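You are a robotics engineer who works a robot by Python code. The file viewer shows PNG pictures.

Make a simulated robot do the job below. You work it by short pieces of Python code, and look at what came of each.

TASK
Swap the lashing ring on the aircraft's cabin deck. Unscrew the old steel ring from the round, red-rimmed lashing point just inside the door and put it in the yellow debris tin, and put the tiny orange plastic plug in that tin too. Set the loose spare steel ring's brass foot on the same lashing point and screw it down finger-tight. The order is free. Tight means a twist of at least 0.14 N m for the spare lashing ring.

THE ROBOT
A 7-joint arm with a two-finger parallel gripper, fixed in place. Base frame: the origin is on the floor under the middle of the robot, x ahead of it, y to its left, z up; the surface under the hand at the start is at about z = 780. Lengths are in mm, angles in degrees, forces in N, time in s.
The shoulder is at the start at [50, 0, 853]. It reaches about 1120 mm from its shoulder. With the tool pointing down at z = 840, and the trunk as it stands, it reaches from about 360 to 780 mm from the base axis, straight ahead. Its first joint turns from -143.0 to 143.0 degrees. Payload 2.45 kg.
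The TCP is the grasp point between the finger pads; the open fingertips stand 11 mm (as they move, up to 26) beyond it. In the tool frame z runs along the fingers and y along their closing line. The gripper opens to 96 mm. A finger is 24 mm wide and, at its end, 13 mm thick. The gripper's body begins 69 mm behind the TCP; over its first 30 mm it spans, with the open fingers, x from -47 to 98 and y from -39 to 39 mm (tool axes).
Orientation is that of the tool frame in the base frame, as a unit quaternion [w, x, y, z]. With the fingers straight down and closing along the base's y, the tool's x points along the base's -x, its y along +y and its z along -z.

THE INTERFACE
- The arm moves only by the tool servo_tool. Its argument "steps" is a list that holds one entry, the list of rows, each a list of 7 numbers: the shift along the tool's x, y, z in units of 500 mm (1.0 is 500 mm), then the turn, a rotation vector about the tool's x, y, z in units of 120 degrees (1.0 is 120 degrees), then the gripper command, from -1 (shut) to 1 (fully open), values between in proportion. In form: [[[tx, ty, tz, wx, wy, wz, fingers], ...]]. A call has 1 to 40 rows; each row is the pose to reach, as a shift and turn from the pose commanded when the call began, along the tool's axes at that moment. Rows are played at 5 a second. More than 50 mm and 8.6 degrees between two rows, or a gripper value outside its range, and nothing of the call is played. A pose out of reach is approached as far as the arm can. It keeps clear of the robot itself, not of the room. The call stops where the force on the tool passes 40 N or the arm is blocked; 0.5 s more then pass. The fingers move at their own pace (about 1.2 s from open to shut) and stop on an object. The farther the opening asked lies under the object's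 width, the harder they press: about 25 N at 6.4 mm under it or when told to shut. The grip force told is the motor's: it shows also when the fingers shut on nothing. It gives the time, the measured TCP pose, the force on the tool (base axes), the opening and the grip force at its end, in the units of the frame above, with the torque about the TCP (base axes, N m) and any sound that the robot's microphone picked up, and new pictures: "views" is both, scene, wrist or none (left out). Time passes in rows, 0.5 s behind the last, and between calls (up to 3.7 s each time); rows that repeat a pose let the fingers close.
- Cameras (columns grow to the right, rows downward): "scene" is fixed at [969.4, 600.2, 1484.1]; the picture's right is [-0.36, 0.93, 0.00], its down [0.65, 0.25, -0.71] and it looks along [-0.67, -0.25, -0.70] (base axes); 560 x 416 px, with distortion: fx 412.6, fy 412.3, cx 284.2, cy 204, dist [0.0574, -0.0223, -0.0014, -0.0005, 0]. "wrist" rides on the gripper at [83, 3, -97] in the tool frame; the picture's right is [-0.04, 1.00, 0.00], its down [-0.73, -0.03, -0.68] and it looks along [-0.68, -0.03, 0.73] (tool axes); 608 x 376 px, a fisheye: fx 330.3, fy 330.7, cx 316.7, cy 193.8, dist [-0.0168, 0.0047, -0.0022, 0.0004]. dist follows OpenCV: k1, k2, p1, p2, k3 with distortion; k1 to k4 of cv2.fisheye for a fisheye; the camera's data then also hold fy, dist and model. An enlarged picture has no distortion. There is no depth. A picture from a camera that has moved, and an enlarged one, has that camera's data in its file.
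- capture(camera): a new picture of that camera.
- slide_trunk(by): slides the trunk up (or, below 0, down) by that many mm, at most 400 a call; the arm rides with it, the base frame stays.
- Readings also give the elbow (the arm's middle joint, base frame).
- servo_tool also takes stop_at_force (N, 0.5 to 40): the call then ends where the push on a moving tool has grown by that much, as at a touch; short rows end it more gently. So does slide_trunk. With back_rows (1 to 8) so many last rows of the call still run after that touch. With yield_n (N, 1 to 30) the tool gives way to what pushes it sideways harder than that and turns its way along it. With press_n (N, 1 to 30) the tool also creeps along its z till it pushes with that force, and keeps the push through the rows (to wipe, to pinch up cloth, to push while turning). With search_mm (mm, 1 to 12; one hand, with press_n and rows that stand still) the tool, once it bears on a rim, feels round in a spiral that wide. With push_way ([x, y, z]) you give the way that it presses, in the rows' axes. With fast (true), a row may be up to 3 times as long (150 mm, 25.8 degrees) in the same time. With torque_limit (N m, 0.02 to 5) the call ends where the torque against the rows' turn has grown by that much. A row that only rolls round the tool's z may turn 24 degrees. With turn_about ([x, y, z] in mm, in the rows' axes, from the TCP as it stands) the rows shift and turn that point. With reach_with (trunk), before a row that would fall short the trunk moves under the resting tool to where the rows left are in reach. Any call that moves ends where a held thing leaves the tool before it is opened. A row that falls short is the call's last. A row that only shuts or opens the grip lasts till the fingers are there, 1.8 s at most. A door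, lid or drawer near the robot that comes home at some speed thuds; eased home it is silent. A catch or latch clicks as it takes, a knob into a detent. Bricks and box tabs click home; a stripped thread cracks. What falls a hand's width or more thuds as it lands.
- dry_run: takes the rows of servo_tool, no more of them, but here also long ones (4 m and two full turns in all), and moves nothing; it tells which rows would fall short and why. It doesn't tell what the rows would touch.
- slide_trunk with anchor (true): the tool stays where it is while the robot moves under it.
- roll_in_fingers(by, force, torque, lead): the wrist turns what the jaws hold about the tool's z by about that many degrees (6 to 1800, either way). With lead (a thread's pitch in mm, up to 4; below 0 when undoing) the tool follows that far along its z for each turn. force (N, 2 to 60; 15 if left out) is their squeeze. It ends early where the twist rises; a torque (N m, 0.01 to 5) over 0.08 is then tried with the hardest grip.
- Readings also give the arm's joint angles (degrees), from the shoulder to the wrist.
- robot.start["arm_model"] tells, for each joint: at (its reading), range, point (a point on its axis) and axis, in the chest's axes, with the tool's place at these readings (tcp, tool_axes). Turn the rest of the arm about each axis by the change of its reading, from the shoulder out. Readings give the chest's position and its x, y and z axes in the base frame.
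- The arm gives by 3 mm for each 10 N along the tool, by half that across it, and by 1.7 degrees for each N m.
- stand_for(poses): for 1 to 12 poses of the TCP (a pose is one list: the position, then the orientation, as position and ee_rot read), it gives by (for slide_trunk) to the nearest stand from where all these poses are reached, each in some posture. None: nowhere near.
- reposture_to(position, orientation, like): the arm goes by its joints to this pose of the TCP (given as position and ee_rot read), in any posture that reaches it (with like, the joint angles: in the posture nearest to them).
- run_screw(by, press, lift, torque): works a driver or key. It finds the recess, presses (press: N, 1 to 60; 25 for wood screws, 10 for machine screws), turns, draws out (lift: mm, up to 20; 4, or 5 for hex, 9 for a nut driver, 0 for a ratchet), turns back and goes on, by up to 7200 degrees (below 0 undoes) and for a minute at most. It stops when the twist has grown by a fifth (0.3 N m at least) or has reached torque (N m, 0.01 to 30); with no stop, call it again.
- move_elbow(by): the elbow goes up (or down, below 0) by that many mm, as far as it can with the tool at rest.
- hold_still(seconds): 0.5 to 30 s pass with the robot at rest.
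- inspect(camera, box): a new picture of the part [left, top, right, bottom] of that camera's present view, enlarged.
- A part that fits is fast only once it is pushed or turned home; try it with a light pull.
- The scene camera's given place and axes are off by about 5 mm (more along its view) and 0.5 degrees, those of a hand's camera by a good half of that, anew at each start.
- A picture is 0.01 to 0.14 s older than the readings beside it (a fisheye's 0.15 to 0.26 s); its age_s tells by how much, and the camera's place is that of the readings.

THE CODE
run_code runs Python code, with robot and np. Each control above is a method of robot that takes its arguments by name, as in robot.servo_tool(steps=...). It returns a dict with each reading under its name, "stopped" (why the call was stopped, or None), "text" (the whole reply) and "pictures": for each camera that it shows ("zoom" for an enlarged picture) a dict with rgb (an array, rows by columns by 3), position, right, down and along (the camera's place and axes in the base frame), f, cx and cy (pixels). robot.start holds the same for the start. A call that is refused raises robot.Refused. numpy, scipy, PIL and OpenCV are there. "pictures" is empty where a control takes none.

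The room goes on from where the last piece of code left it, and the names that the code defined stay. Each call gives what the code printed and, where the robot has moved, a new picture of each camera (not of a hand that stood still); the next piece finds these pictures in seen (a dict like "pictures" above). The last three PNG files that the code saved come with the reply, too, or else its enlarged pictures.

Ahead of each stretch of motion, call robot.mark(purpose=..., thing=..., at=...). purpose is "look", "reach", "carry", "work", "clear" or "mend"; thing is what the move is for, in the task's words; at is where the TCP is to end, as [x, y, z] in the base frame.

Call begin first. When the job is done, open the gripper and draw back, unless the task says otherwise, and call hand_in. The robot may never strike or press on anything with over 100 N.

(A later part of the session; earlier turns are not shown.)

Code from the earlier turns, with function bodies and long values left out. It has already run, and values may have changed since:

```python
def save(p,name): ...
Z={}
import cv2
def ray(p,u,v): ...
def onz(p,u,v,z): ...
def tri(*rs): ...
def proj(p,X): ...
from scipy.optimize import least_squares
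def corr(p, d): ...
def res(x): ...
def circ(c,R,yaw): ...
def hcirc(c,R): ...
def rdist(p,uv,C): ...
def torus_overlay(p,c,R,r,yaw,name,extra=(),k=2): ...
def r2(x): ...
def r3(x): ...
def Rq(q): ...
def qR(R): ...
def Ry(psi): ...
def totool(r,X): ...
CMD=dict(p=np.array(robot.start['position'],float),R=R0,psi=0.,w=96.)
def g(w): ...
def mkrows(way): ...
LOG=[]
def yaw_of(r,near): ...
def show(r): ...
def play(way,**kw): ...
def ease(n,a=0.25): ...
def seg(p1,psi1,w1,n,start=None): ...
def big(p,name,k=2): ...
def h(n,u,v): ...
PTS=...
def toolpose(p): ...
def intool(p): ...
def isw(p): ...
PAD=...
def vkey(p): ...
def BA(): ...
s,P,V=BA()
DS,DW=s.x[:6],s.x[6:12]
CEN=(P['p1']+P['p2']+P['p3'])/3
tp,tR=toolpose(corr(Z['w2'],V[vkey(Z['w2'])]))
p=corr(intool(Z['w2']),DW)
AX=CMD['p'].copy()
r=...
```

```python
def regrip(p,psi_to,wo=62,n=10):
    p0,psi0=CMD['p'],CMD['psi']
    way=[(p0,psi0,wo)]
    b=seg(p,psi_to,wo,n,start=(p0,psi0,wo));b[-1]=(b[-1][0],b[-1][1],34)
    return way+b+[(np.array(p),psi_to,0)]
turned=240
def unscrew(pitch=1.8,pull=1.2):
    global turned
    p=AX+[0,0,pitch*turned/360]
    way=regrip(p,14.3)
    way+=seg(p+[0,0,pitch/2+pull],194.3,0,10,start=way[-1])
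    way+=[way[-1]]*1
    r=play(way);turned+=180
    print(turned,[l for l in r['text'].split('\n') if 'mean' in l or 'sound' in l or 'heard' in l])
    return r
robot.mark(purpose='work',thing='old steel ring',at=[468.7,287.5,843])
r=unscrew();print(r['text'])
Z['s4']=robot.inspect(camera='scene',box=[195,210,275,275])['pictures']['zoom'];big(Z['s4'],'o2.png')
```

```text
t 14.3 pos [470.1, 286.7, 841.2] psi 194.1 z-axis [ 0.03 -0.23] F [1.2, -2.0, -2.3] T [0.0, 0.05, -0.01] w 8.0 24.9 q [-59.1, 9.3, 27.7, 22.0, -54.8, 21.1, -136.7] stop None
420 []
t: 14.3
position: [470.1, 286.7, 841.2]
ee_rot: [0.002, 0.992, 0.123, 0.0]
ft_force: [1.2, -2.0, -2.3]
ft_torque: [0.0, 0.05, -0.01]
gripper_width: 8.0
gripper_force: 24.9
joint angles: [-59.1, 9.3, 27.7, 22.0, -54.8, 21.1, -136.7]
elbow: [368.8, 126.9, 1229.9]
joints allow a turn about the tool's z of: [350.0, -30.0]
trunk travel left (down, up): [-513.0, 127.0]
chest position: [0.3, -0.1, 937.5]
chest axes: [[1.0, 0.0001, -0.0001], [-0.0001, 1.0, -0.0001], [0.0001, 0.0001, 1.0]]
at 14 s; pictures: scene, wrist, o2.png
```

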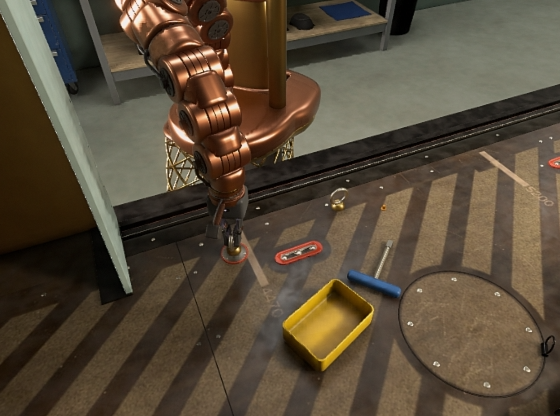

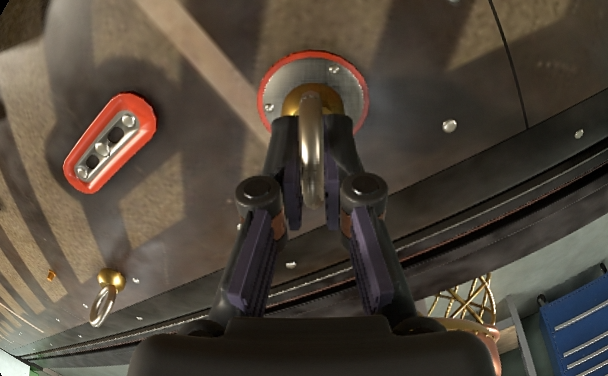

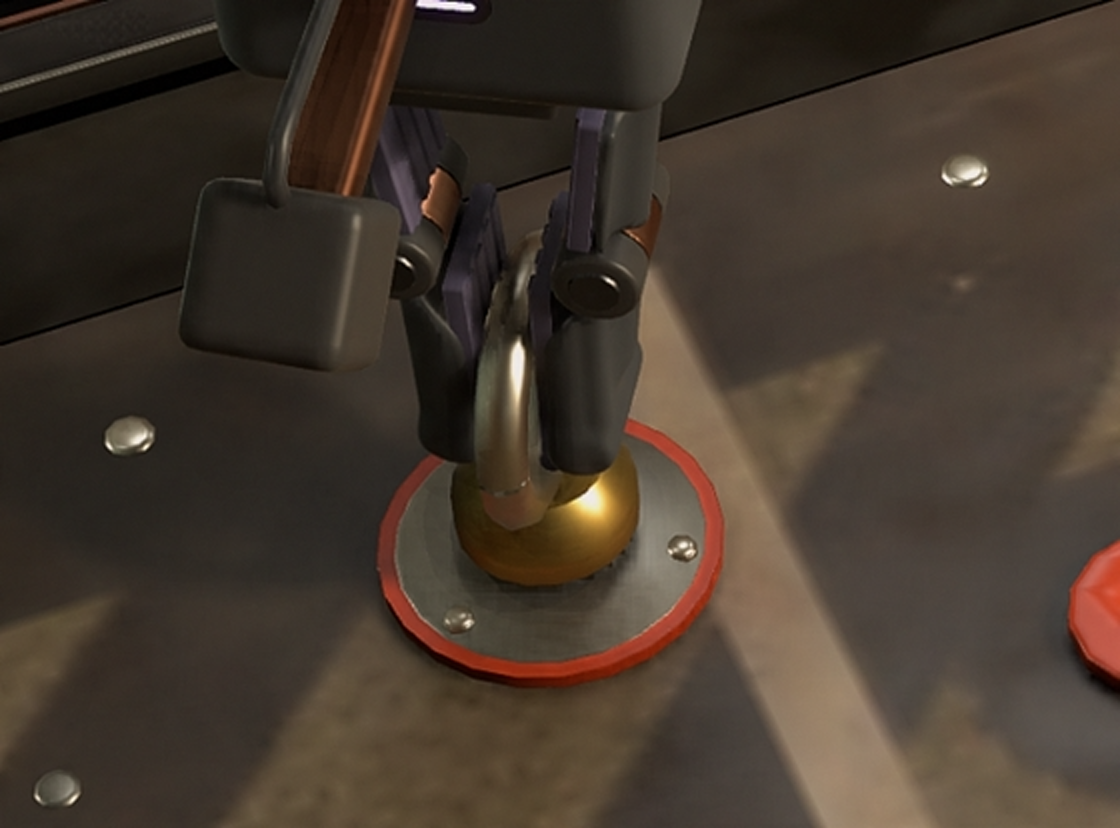

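```python
def foot_shift(a,b,box=(235,265,315,300)):
    A=cv2.cvtColor(a['rgb'].astype(np.uint8),cv2.COLOR_RGB2HSV)[...,1].astype(float);B=cv2.cvtColor(b['rgb'].astype(np.uint8),cv2.COLOR_RGB2HSV)[...,1].astype(float)
    def edge(S):
        c=S[270:305,262:284].mean(1);gdt=-np.diff(c);i=np.argmax(gdt);w=np.clip(gdt[max(i-3,0):i+4],0,None);return 270+(w*np.arange(max(i-3,0),max(i-3,0)+len(w))).sum()/w.sum()
    return (edge(A)-edge(B))
print(foot_shift(Z['s2'],Z['s3']),foot_shift(Z['s2'],Z['s4']),proj(corr(Z['s2'],DS),[[484,291,790],[484,291,791]]))
robot.mark(purpose='work',thing='old steel ring',at=[468.7,287.5,844])
r=unscrew(1.5,2.2)
Z['s5']=robot.inspect(camera='scene',box=[195,210,275,275])['pictures']['zoom'];big(Z['s5'],'o2.png');print(foot_shift(Z['s2'],Z['s5']))
```

```text
1.0347322362594014 1.7465435709889903 [[268.06 289.04]
 [267.81 287.18]]
t 21.0 pos [469.6, 286.6, 841.5] psi 193.9 z-axis [-0.13  0.1 ] F [-0.8, -5.7, -5.3] T [0.0, -0.01, -0.01] w 8.0 25.2 q [-59.3, 9.2, 28.0, 22.0, -55.1, 21.2, -136.6] stop None
600 []
3.3148938078674632
at 21 s; pictures: scene, wrist, o2.png
```

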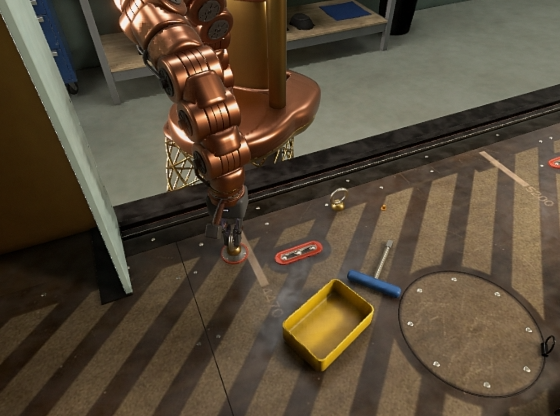

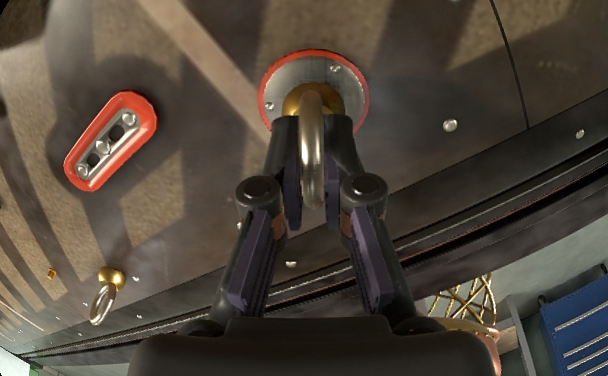

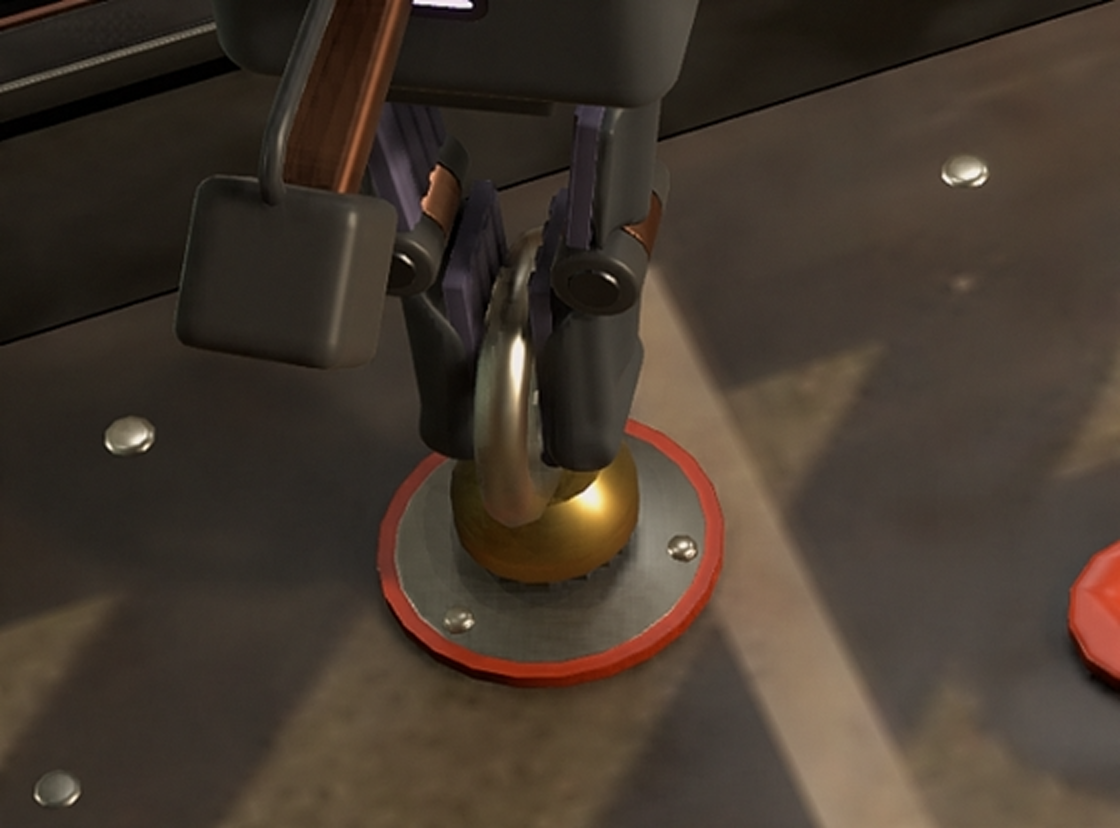

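```python
AX=AX+[0,-0.6,0]
robot.mark(purpose='work',thing='old steel ring',at=[468.7,286.9,845])
for i in range(3):
    r=unscrew(1.45,2.2)
    z=robot.inspect(camera='scene',box=[195,210,275,275])['pictures']['zoom'];print(foot_shift(Z['s2'],z))
    if r['ft_force'][2]>-3.3 or r['stopped'] or np.hypot(*r['ft_force'][:2])>9: break
big(z,'o2.png')
```

```text
t 28.4 pos [470.0, 286.1, 843.7] psi 194.2 z-axis [-0.23 -0.03] F [2.3, 1.3, -3.7] T [-0.06, -0.03, -0.05] w 8.0 25.5 q [-59.5, 9.2, 28.3, 22.0, -55.7, 21.2, -136.7] stop None
780 []
5.930775100170251
t 34.9 pos [469.9, 286.1, 844.1] psi 194.6 z-axis [-0.1  -0.13] F [2.0, -0.3, -7.1] T [0.0, 0.0, -0.06] w 8.0 25.0 q [-59.0, 9.2, 27.6, 22.1, -54.5, 21.1, -137.3] stop None
960 []
6.770731931725095
t 41.9 pos [470.2, 286.1, 842.6] psi 194.3 z-axis [-0.09 -0.24] F [2.6, -0.6, -9.0] T [0.01, -0.03, -0.02] w 8.0 25.2 q [-59.0, 9.2, 27.6, 22.0, -54.6, 21.2, -136.9] stop None
1140 []
8.392155870400018
at 42 s; pictures: scene, wrist, o2.png
```

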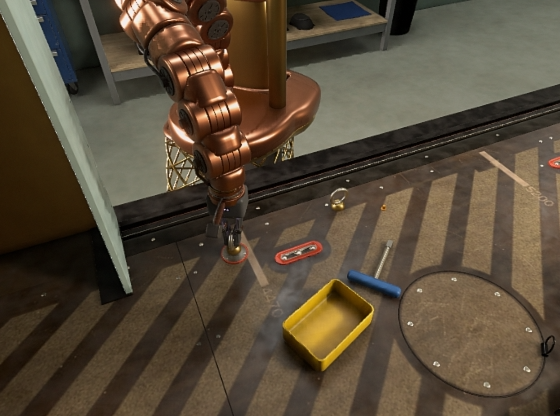

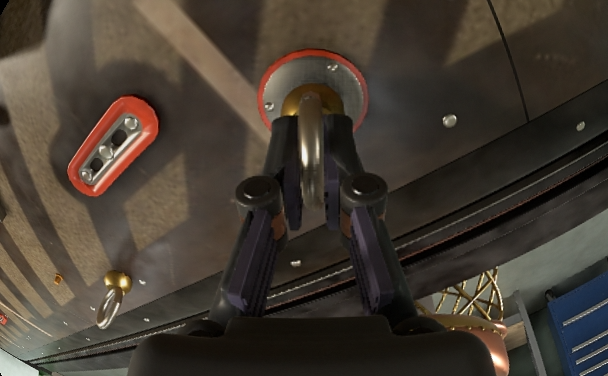

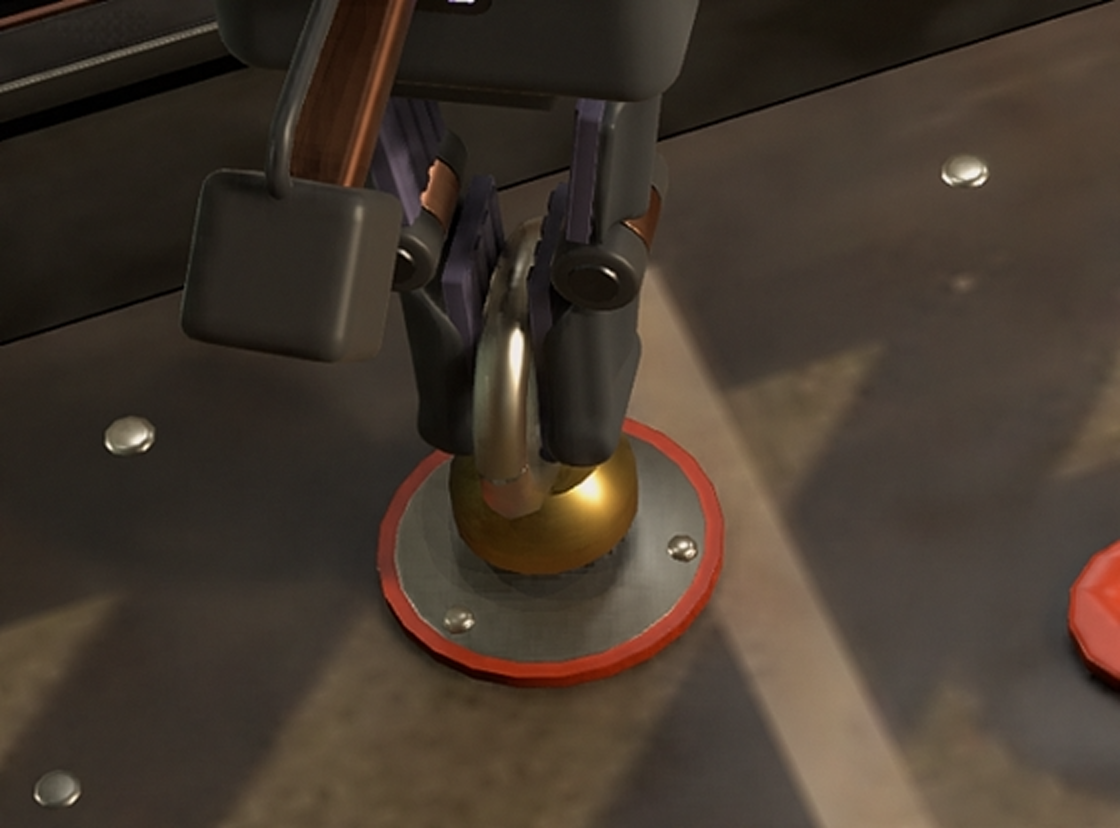

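```python
robot.mark(purpose='work',thing='old steel ring',at=[468.7,286.9,847])
for i in range(3):
    r=unscrew(1.45,1.8)
    z=robot.inspect(camera='scene',box=[195,210,275,275])['pictures']['zoom'];print(foot_shift(Z['s2'],z))
    if r['ft_force'][2]>-3.0 or r['stopped'] or np.hypot(*r['ft_force'][:2])>9: break
big(z,'o2.png')
```

```text
t 48.7 pos [470.2, 285.8, 844.4] psi 194.6 z-axis [-0.11 -0.01] F [-0.9, -3.9, -4.0] T [0.07, 0.01, -0.03] w 8.0 25.2 q [-58.8, 9.2, 27.3, 22.0, -53.8, 21.2, -137.5] stop None
1320 []
9.853826535370388
t 56.1 pos [470.2, 285.8, 844.7] psi 194.5 z-axis [ 0.01 -0.11] F [1.2, 1.5, -3.0] T [-0.03, 0.05, 0.0] w 8.0 25.2 q [-59.0, 9.1, 27.7, 22.1, -54.7, 21.2, -136.9] stop None
1500 []
11.58524651688191
t 62.5 pos [469.8, 286.0, 845.1] psi 194.4 z-axis [ 0.13 -0.1 ] F [2.4, -4.0, -5.8] T [-0.05, 0.01, -0.01] w 8.0 24.9 q [-58.3, 9.3, 26.7, 22.1, -52.9, 21.1, -137.5] stop None
1680 []
12.997740329375688
at 62 s; pictures: scene, wrist, o2.png
```

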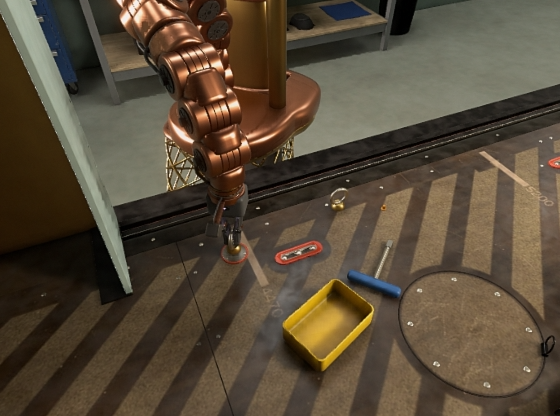

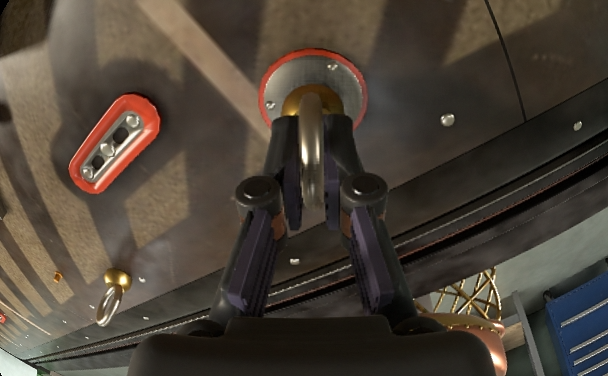

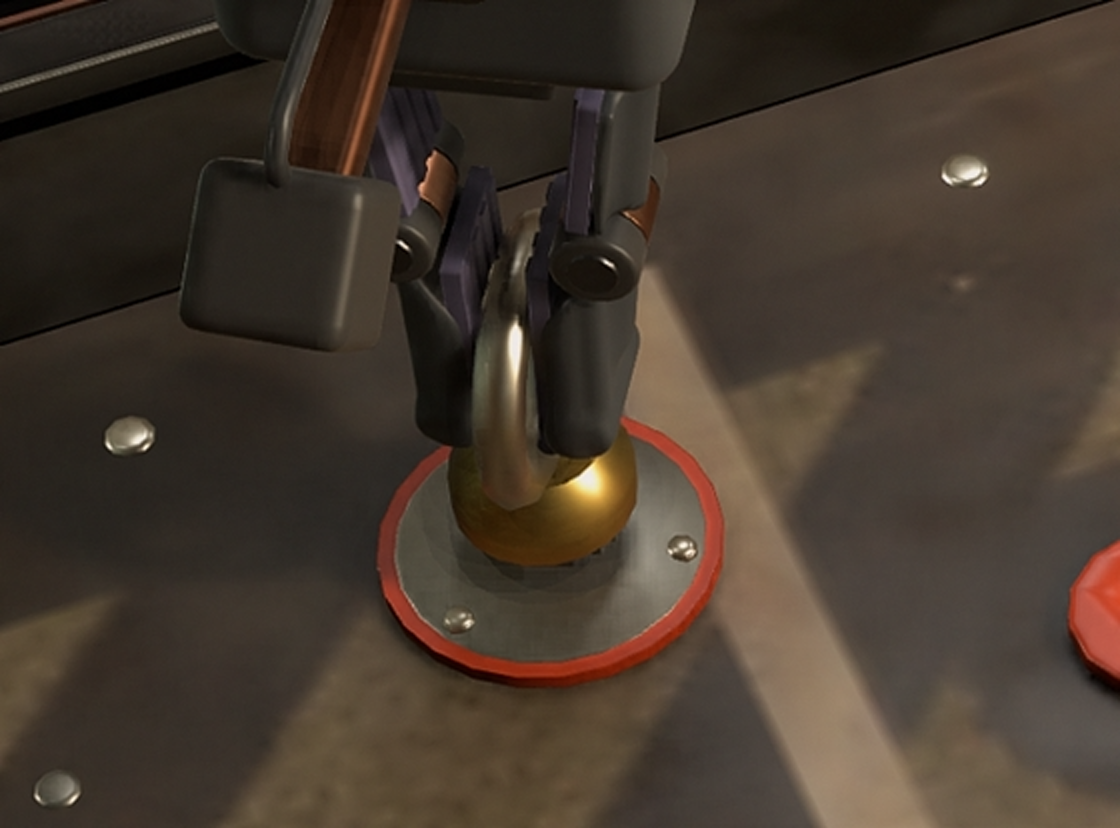

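```python
def foot_edge(a):
    S=cv2.cvtColor(a['rgb'].astype(np.uint8),cv2.COLOR_RGB2HSV)[...,1].astype(float)
    c=S[255:305,262:284].mean(1);gdt=-np.diff(c);i=np.argmax(gdt);w=np.clip(gdt[max(i-3,0):i+4],0,None);return 255+(w*np.arange(max(i-3,0),max(i-3,0)+len(w))).sum()/w.sum()
def rise(z): return (foot_edge(Z['s2'])-foot_edge(z))/1.86
print(rise(z))
robot.mark(purpose='work',thing='old steel ring',at=[468.7,286.9,849])
for i in range(4):
    r=unscrew(1.5,1.9)
    z=robot.inspect(camera='scene',box=[195,210,275,275])['pictures']['zoom'];print(rise(z),1.5*turned/360)
    if r['ft_force'][2]>-2.4 or rise(z)>1.5*turned/360+0.7 or r['stopped'] or np.hypot(*r['ft_force'][:2])>9: break
big(z,'o2.png')
```

```text
6.988032435148219
t 70.5 pos [470.7, 287.2, 847.2] psi 194.7 z-axis [0.1  0.13] F [3.0, 1.2, -3.4] T [0.02, -0.01, -0.05] w 8.0 24.6 q [-57.2, 9.3, 26.0, 22.4, -51.8, 20.7, -137.8] stop None
1860 []
7.5441331931321205 7.75
t 77.5 pos [471.5, 286.9, 848.7] psi 194.6 z-axis [0. 0.] F [3.1, 0.5, -2.5] T [0.0, 0.04, -0.07] w 8.0 24.8 q [-56.7, 9.4, 25.2, 22.3, -50.2, 20.8, -138.4] stop None
2040 []
8.641675659618938 8.5
t 84.0 pos [470.0, 288.0, 850.7] psi 194.5 z-axis [-0.11 -0.01] F [-0.4, 0.8, -0.1] T [0.01, 0.03, -0.03] w 8.0 24.4 q [-56.9, 9.4, 25.3, 22.3, -50.2, 20.8, -138.2] stop None
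2220 []
10.483379707621589 9.25
at 84 s; pictures: scene, wrist, o2.png
```

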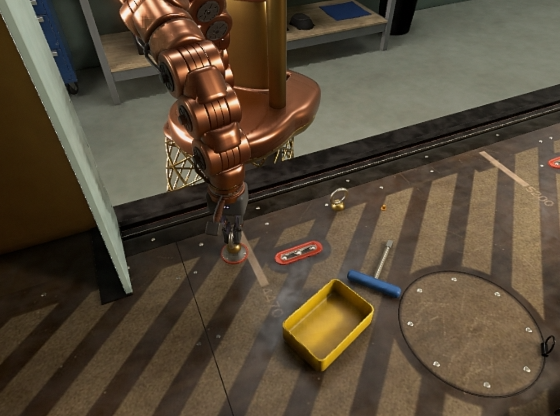

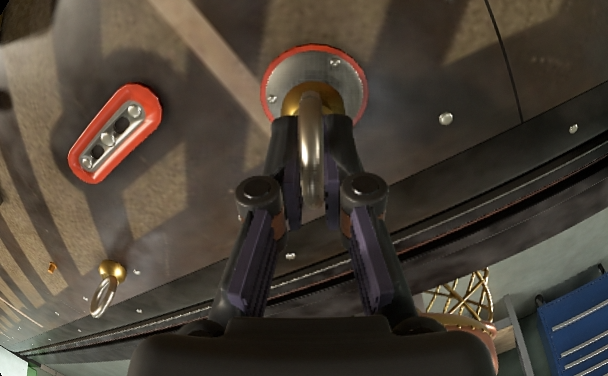

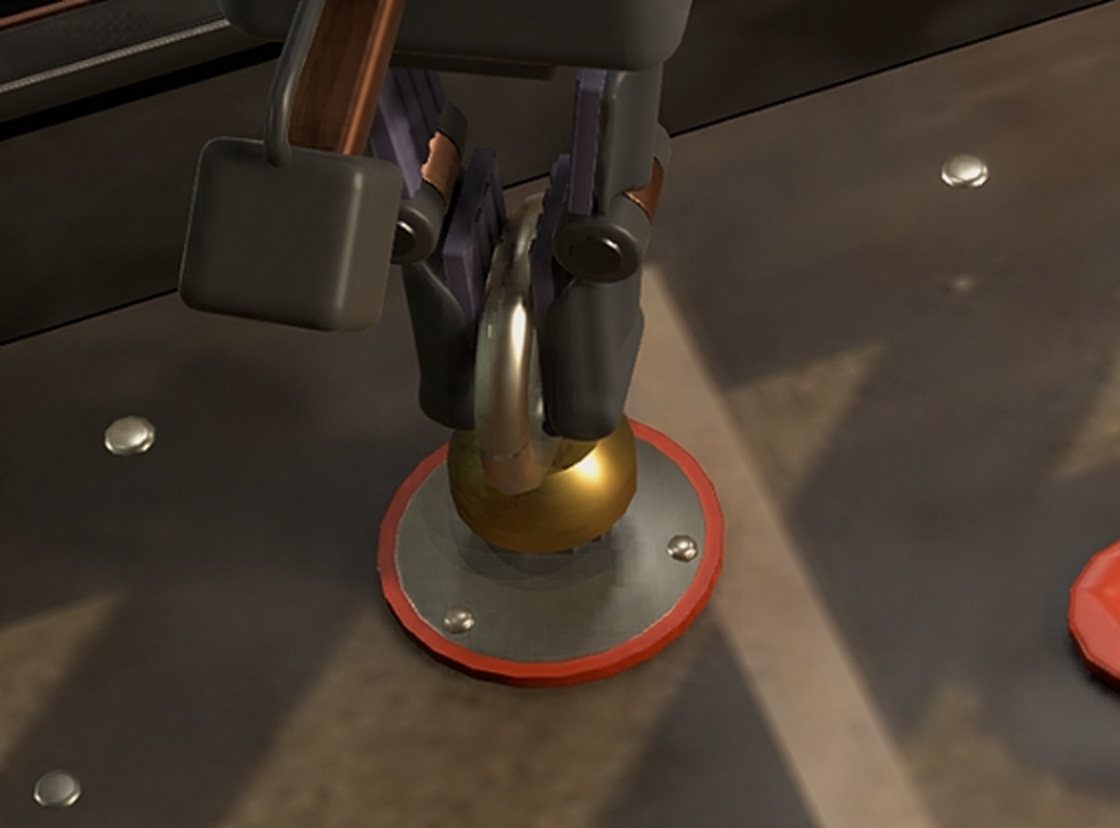

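```python
Z['w9']=robot.inspect(camera='wrist',box=[215,30,415,230])['pictures']['zoom']
Z['w9s']=robot.inspect(camera='wrist',box=[35,240,145,330])['pictures']['zoom']
big(Z['w9'],'o1.png');big(Z['w9s'],'o2.png')
pt=corr(Z['tin'],DS)
TIN=np.array([onz(pt,u,v,823.5) for (u,v) in [(250,137),(358,213),(217,362),(109,262)]]);print(TIN,TIN.mean(0),onz(pt,217,391,778.3))
print(CMD)
from scipy.interpolate import PchipInterpolator
def path(keys,n,a=0.2,wt=2.5):
    K=np.array([[*CMD['p'],CMD['psi'],CMD['w']]]+[[*p,psi,w] for p,psi,w in keys],float)
    d=np.maximum(np.linalg.norm(np.diff(K[:,:3],axis=0),axis=1),wt*abs(np.diff(K[:,3])))**0.8
    s=np.r_[0,np.cumsum(d)];f=PchipInterpolator(s/s[-1],K)
    return [(k[:3],k[3],k[4]) for k in f(ease(n,a))]
def chk(way):
    K=np.array([[*CMD['p'],CMD['psi']]]+[[*p,psi] for p,psi,w in way]);print(np.round(K,1));print('max step',np.linalg.norm(np.diff(K[:,:3],axis=0),axis=1).max(),abs(np.diff(K[:,3])).max())
    print(robot.dry_run(steps=[mkrows(way)])['text'])
way=path([(CMD['p']+[0,0,25],194.3,0),([490,340,905],184,0),([555,490,905],160,0),([569,515,870],156.8,0),([569,515,848],156.8,0)],17)
chk(way)
```

```text
[[490.25 515.4  823.5 ]
 [523.43 599.53 823.5 ]
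 [655.23 542.47 823.5 ]
 [616.6  457.88 823.5 ]] [571.38 528.82 823.5 ] [651.91 544.47 778.3 ]
{'p': array([468.7 , 286.9 , 850.75]), 'R': Rotation.from_matrix(array([[ 0.97,  0.25,  0.  ],
                            [ 0.25, -0.97, -0.  ],
                            [-0.  ,  0.  , -1.  ]])), 'psi': np.float64(194.3), 'w': np.float64(0.0)}
[[468.7 286.9 850.8 194.3]
 [468.7 286.9 854.9 194.3]
 [468.7 286.9 864.6 194.3]
 [468.7 287.  877.1 194.3]
 [473.3 298.4 890.7 192. ]
 [482.2 320.9 901.5 187.6]
 [491.4 343.5 905.  183.4]
 [501.2 367.1 905.  179.3]
 [512.3 393.9 905.  174.8]
 [524.1 421.7 905.  170.3]
 [535.6 448.4 905.  166.1]
 [546.1 471.8 905.  162.6]
 [554.9 489.9 905.  160. ]
 [563.2 505.  894.3 158.1]
 [568.7 514.6 874.1 156.9]
 [569.  515.  860.4 156.8]
 [569.  515.  851.6 156.8]
 [569.  515.  848.  156.8]]
max step 30.161380884176356 4.490132599560724
every row is in reach
at 84 s; pictures: scene, wrist, o1.png, o2.png
```

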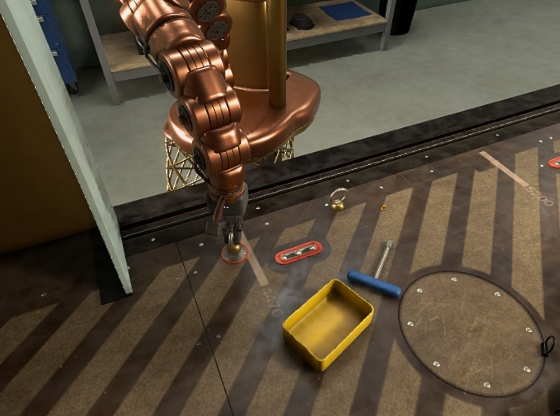

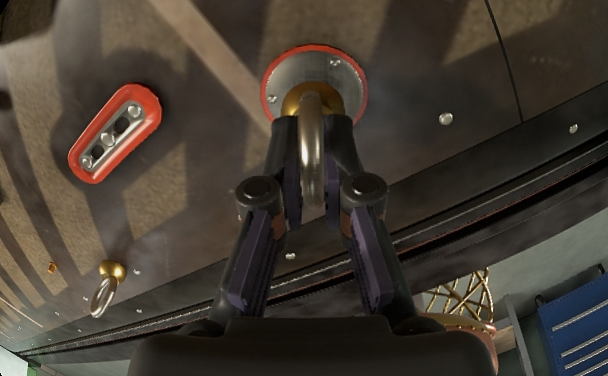

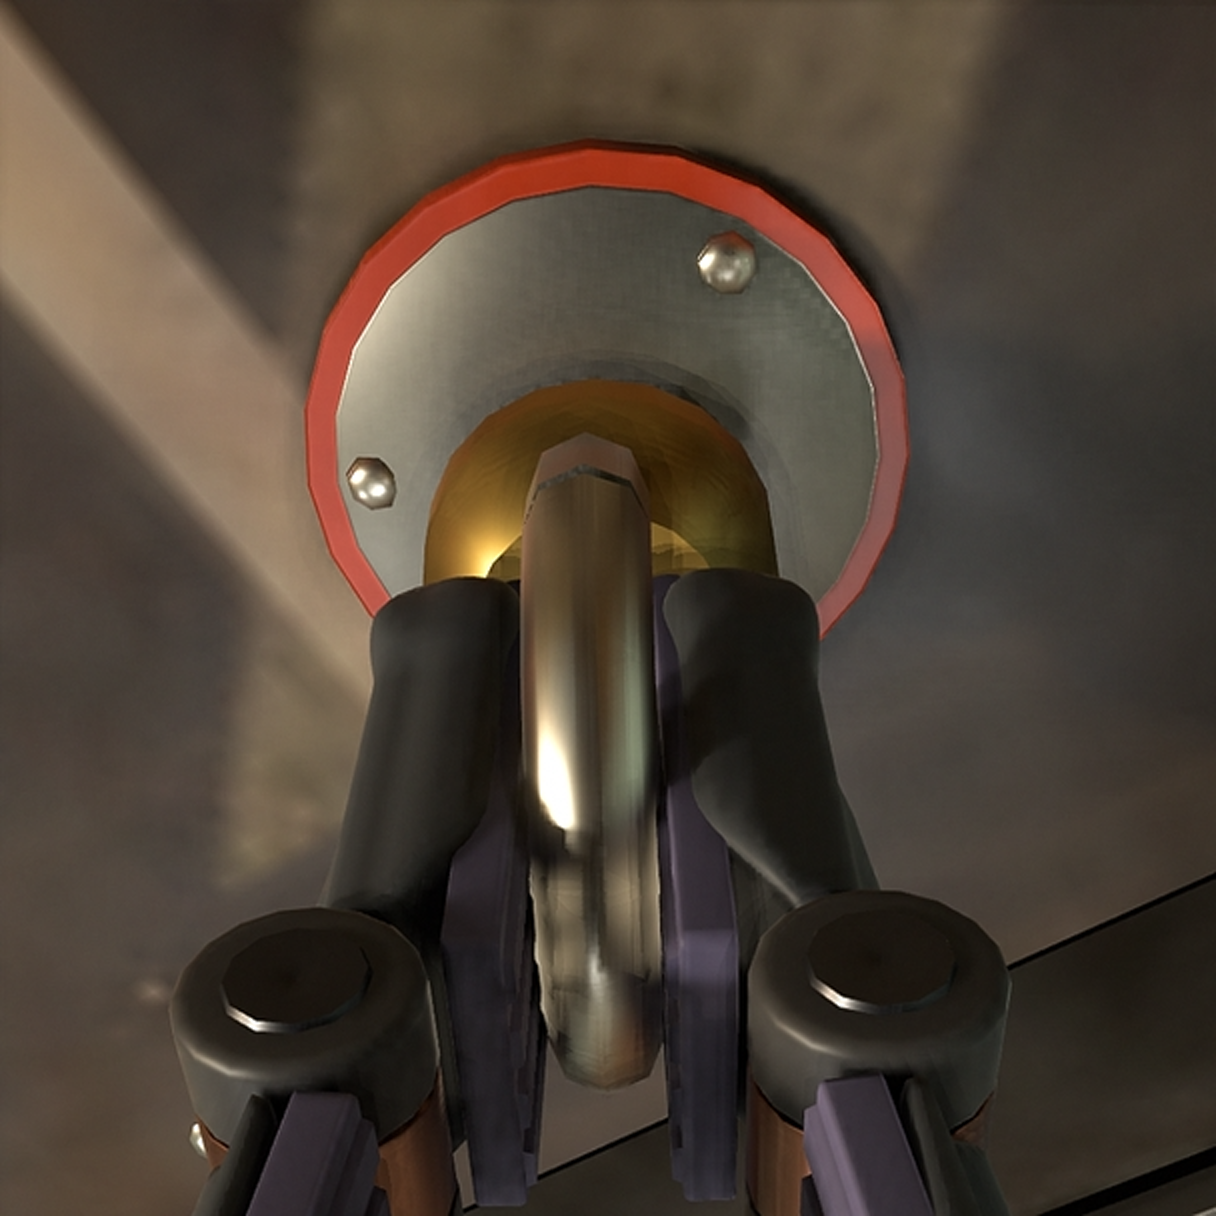

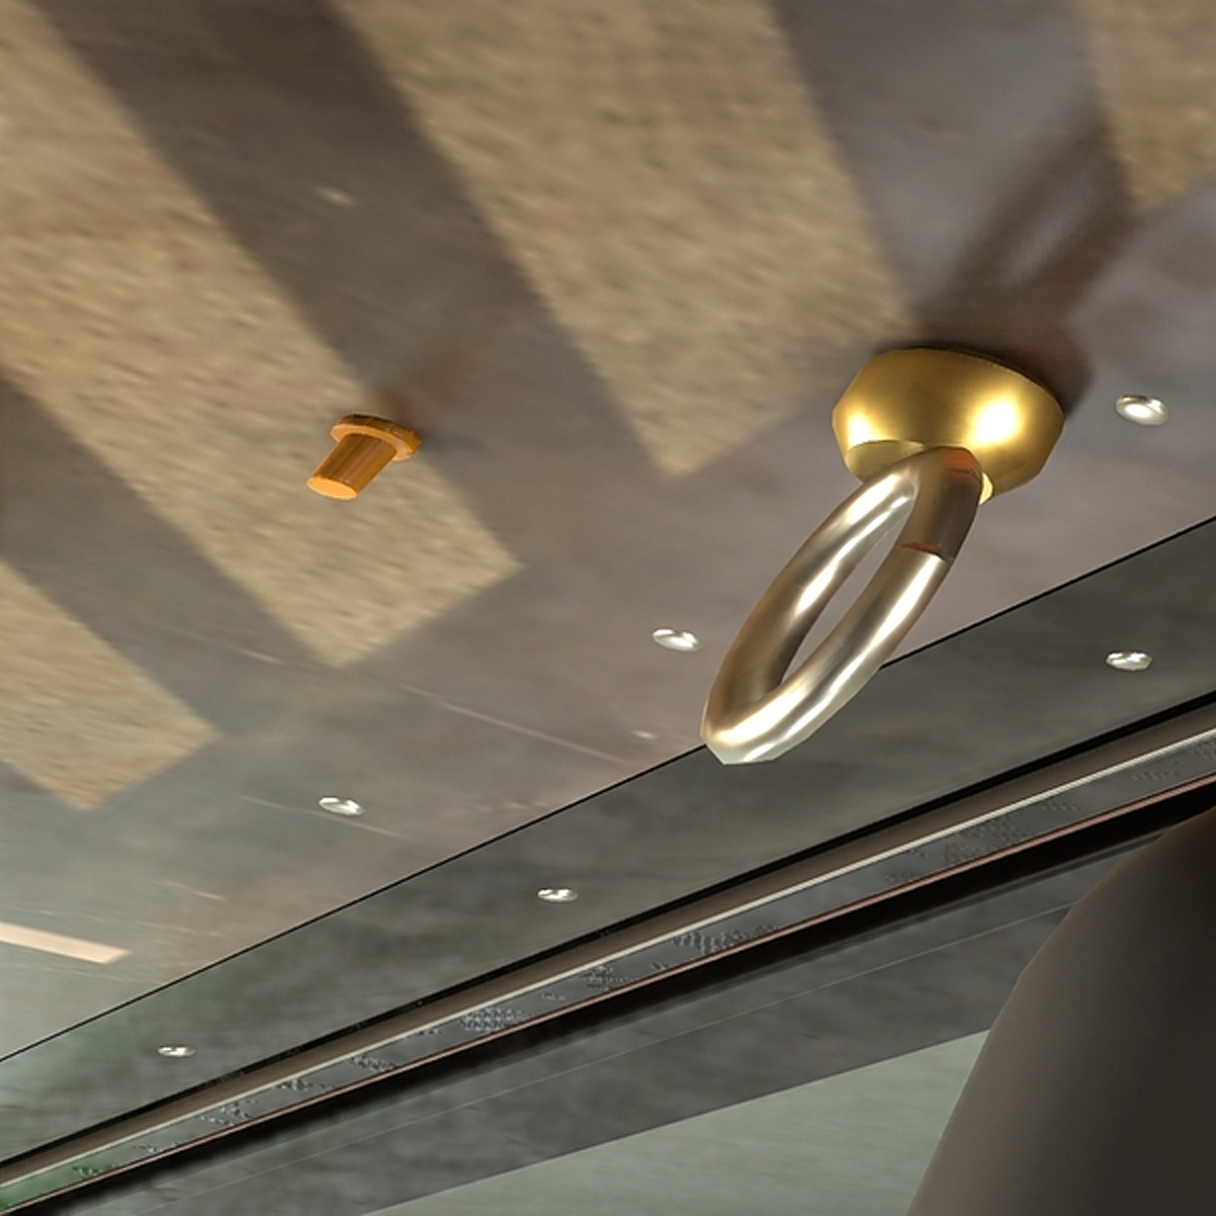

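```python
robot.mark(purpose='carry',thing='old steel ring',at=[569,515,836])
way=path([(CMD['p']+[0,0,25],194.3,0),([490,340,905],184,0),([557,494,905],160,0),([569,515,872],156.8,0),([569,515,845],156.8,0)],17)
r=play(way)
Z['s10']=robot.inspect(camera='scene',box=[265,260,395,380])['pictures']['zoom']
Z['stud']=robot.inspect(camera='scene',box=[205,230,265,275])['pictures']['zoom']
big(Z['s10'],'o1.png');big(Z['stud'],'o2.png')
```

```text
t 87.8 pos [569.6, 514.0, 844.3] psi 156.8 z-axis [ 0.09 -0.14] F [-0.3, -0.1, -0.2] T [-0.02, 0.0, -0.02] w 8.0 24.7 q [-50.9, 27.0, 4.1, -0.9, -1.4, 34.2, -114.2] stop None
at 88 s; pictures: scene, wrist, o1.png, o2.png
```

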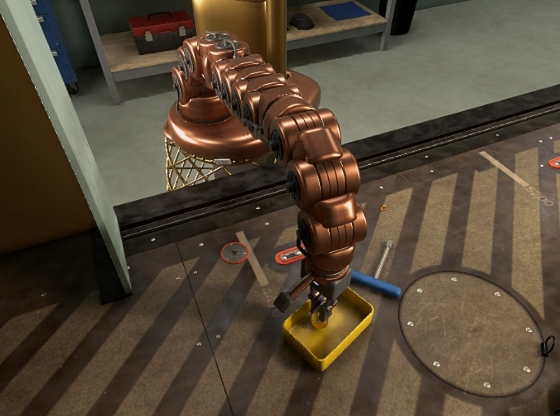

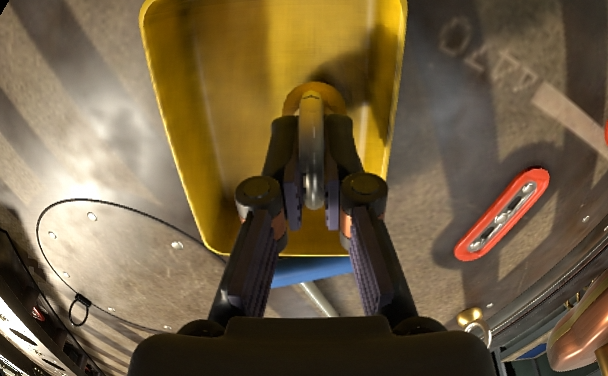

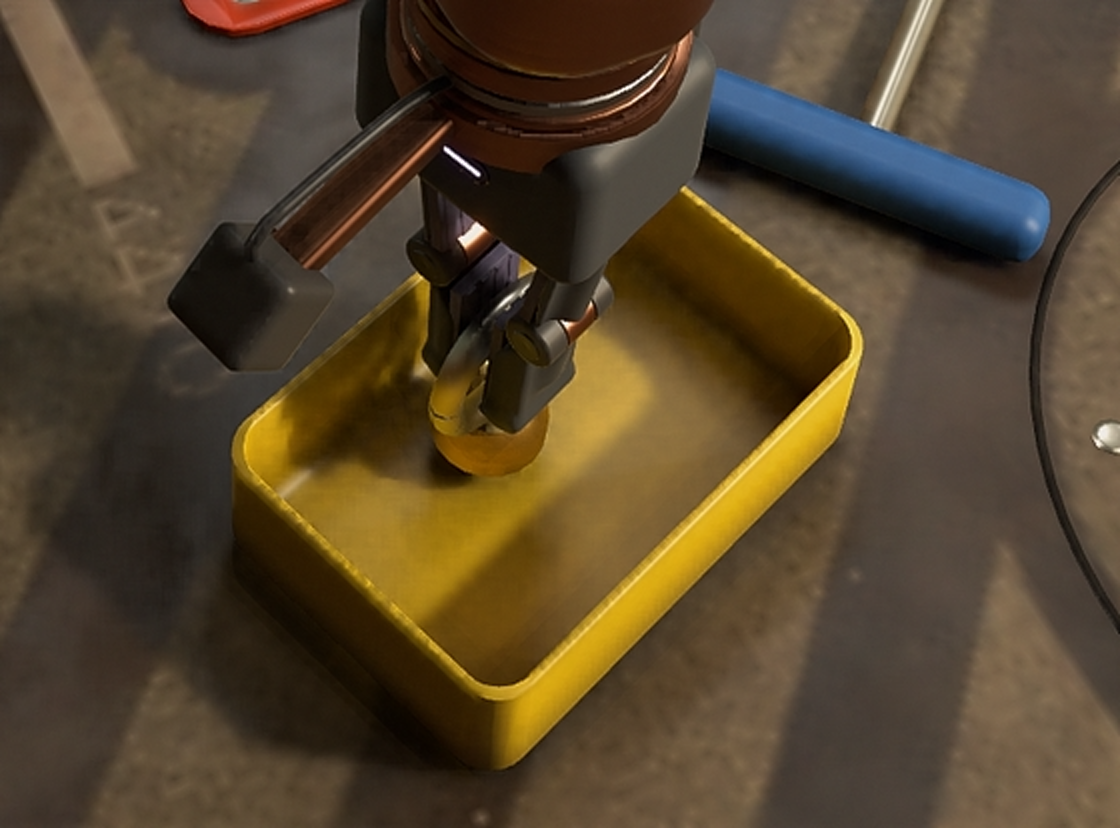

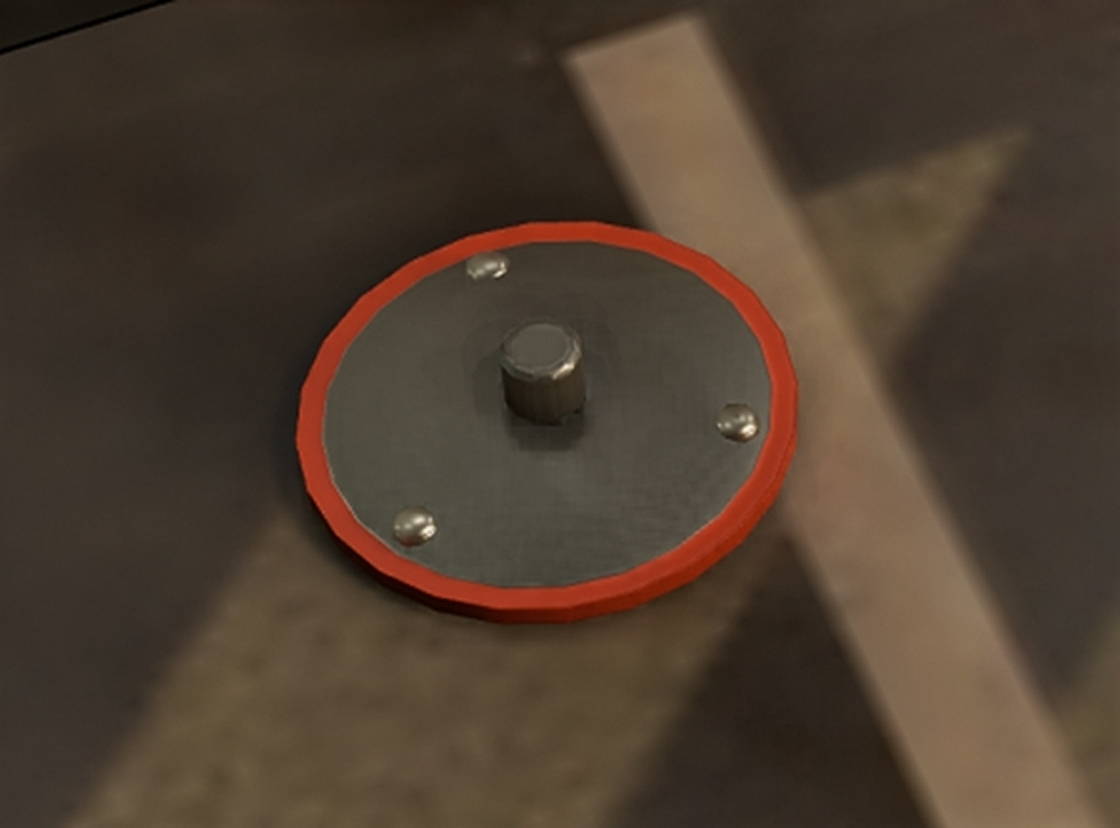

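```python
OFF=np.array([1.1,-0.6,-0.3])   # mean reading minus command
def play(way,**kw):
    r=robot.servo_tool(steps=[mkrows(way)],**kw);LOG.append(r)
    p,psi,w=way[-1]
    CMD.update(p=np.array(p,float),psi=psi,R=Ry(psi),w=w)
    if r['stopped'] or 'press_n' in kw or 'yield_n' in kw:
        CMD['p'][2]=r['position'][2]-OFF[2]
        if 'torque_limit' in kw:
            CMD['psi']=yaw_of(r,psi);CMD['R']=Ry(CMD['psi'])
        print(r['text'])
    show(r);return r
r=play([([569,515,z],156.8,0) for z in (841,838,836,834,832.5,831)],stop_at_force=2.5)
print(toolpose(robot.capture(camera='wrist')['pictures']['wrist'])[0])
ps=corr(Z['spare'],DS);pw=corr(Z['w9s'],DW)
print('plug top',tri(ray(ps,*h('',862,421)[1:]),ray(pw,*h('',333,488)[1:])))
print('plug flange',tri(ray(ps,*h('',855,455)[1:]),ray(pw,*h('',375,438)[1:])),onz(ps,*h('',855,455)[1:],780.5))
print('rivets',tri(ray(ps,*h('',144,406)[1:]),ray(pw,*h('',1141,409)[1:])),tri(ray(ps,*h('',825,190)[1:]),ray(pw,*h('',676,639)[1:])))
```

```text
t: 89.1
position: [570.0, 515.7, 837.9]
ee_rot: [0.001, 0.98, -0.201, 0.001]
ft_force: [0.9, -0.4, 0.0]
ft_torque: [-0.01, 0.02, -0.05]
gripper_width: 8.0
gripper_force: 25.0
joint angles: [-50.7, 27.2, 4.0, -0.8, -1.3, 33.9, -114.2]
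elbow: [397.2, 356.2, 1104.7]
joints allow a turn about the tool's z of: [290.0, -60.0]
trunk travel left (down, up): [-512.0, 128.0]
chest position: [0.1, -0.3, 938.1]
chest axes: [[1.0, 0.0, 0.0], [0.0, 1.0, -0.0003], [0.0, 0.0003, 1.0]]
stopped in row 4: the force on the tool changed by as much as was asked; the commanded pose now lies on the row's line, as far along as the tool got
t 89.1 pos [570.0, 515.7, 837.9] psi 156.8 z-axis [ 0.09 -0.14] F [0.9, -0.4, 0.0] T [-0.01, 0.02, -0.05] w 8.0 25.0 q [-50.7, 27.2, 4.0, -0.8, -1.3, 33.9, -114.2] stop stopped in row 4: the force on the tool changed by as much as was asked; the commanded pose now lies on the row's line, as far along as the tool got
[569.13 514.55 837.94]
plug top (array([211.66, 564.14, 789.58]), [0.82902778496472, 0.8290277849646617])
plug flange (array([211.48, 564.39, 779.96]), [0.6594907608646318, 0.6594907608645498]) [212.95 564.68 780.5 ]
rivets (array([247.83, 430.29, 779.13]), [0.41767958027801877, 0.4176795802779062]) (array([135.19, 542.96, 779.3 ]), [0.8087454932113346, 0.8087454932114476])
at 89 s; pictures: scene, wrist
```

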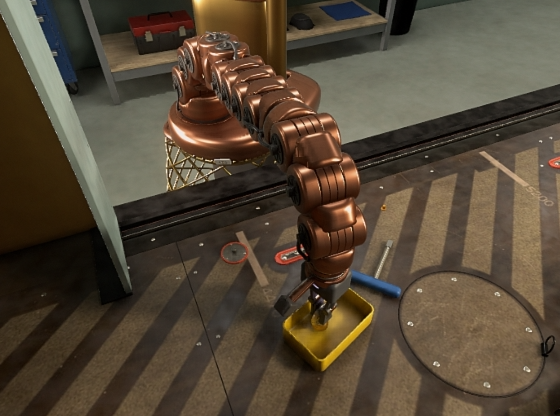

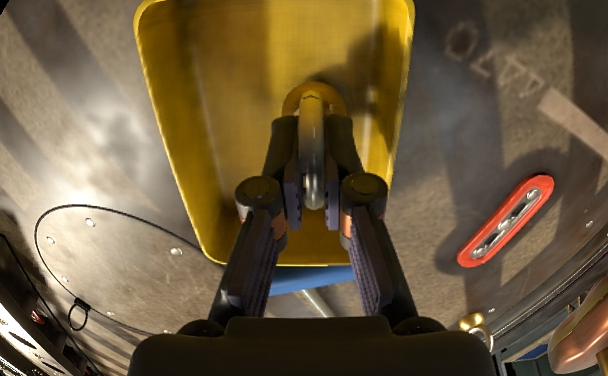

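```python
robot.mark(purpose='clear',thing='old steel ring',at=[569,515,885])
p=CMD['p'].copy()
r=play([(p,156.8,20)]+seg([569,515,878],156.8,22,3,start=(p,156.8,20)))
robot.mark(purpose='reach',thing='orange plastic plug',at=[211,564.5,808])
way=path([([545,520,892],156.8,26),([300,556,880],156.8,26),([222,564,858],156.8,26),([211,564.5,832],156.8,26)],14)
r=play(way)
Z['wp']=robot.inspect(camera='wrist',box=[245,50,385,190])['pictures']['zoom']
Z['sp']=robot.inspect(camera='scene',box=[350,170,420,222])['pictures']['zoom']
big(Z['wp'],'o1.png');big(Z['sp'],'o2.png');print(toolpose(Z['wp'])[0])
```

```text
t 90.8 pos [570.5, 514.1, 877.2] psi 156.8 z-axis [ 0.34 -0.07] F [-0.3, 0.3, -0.3] T [0.03, 0.01, 0.0] w 21.6 0.1 q [-46.6, 27.4, 1.2, -3.0, -0.6, 36.6, -112.8] stop None
t 94.0 pos [212.4, 565.1, 832.4] psi 156.8 z-axis [ 0.34 -0.07] F [-0.6, -1.4, 0.1] T [0.01, -0.01, -0.01] w 25.6 0.1 q [-64.0, 15.4, -9.1, 18.2, 14.1, 20.0, -86.4] stop None
[211.93 564.6  830.59]
at 94 s; pictures: scene, wrist, o1.png, o2.png
```

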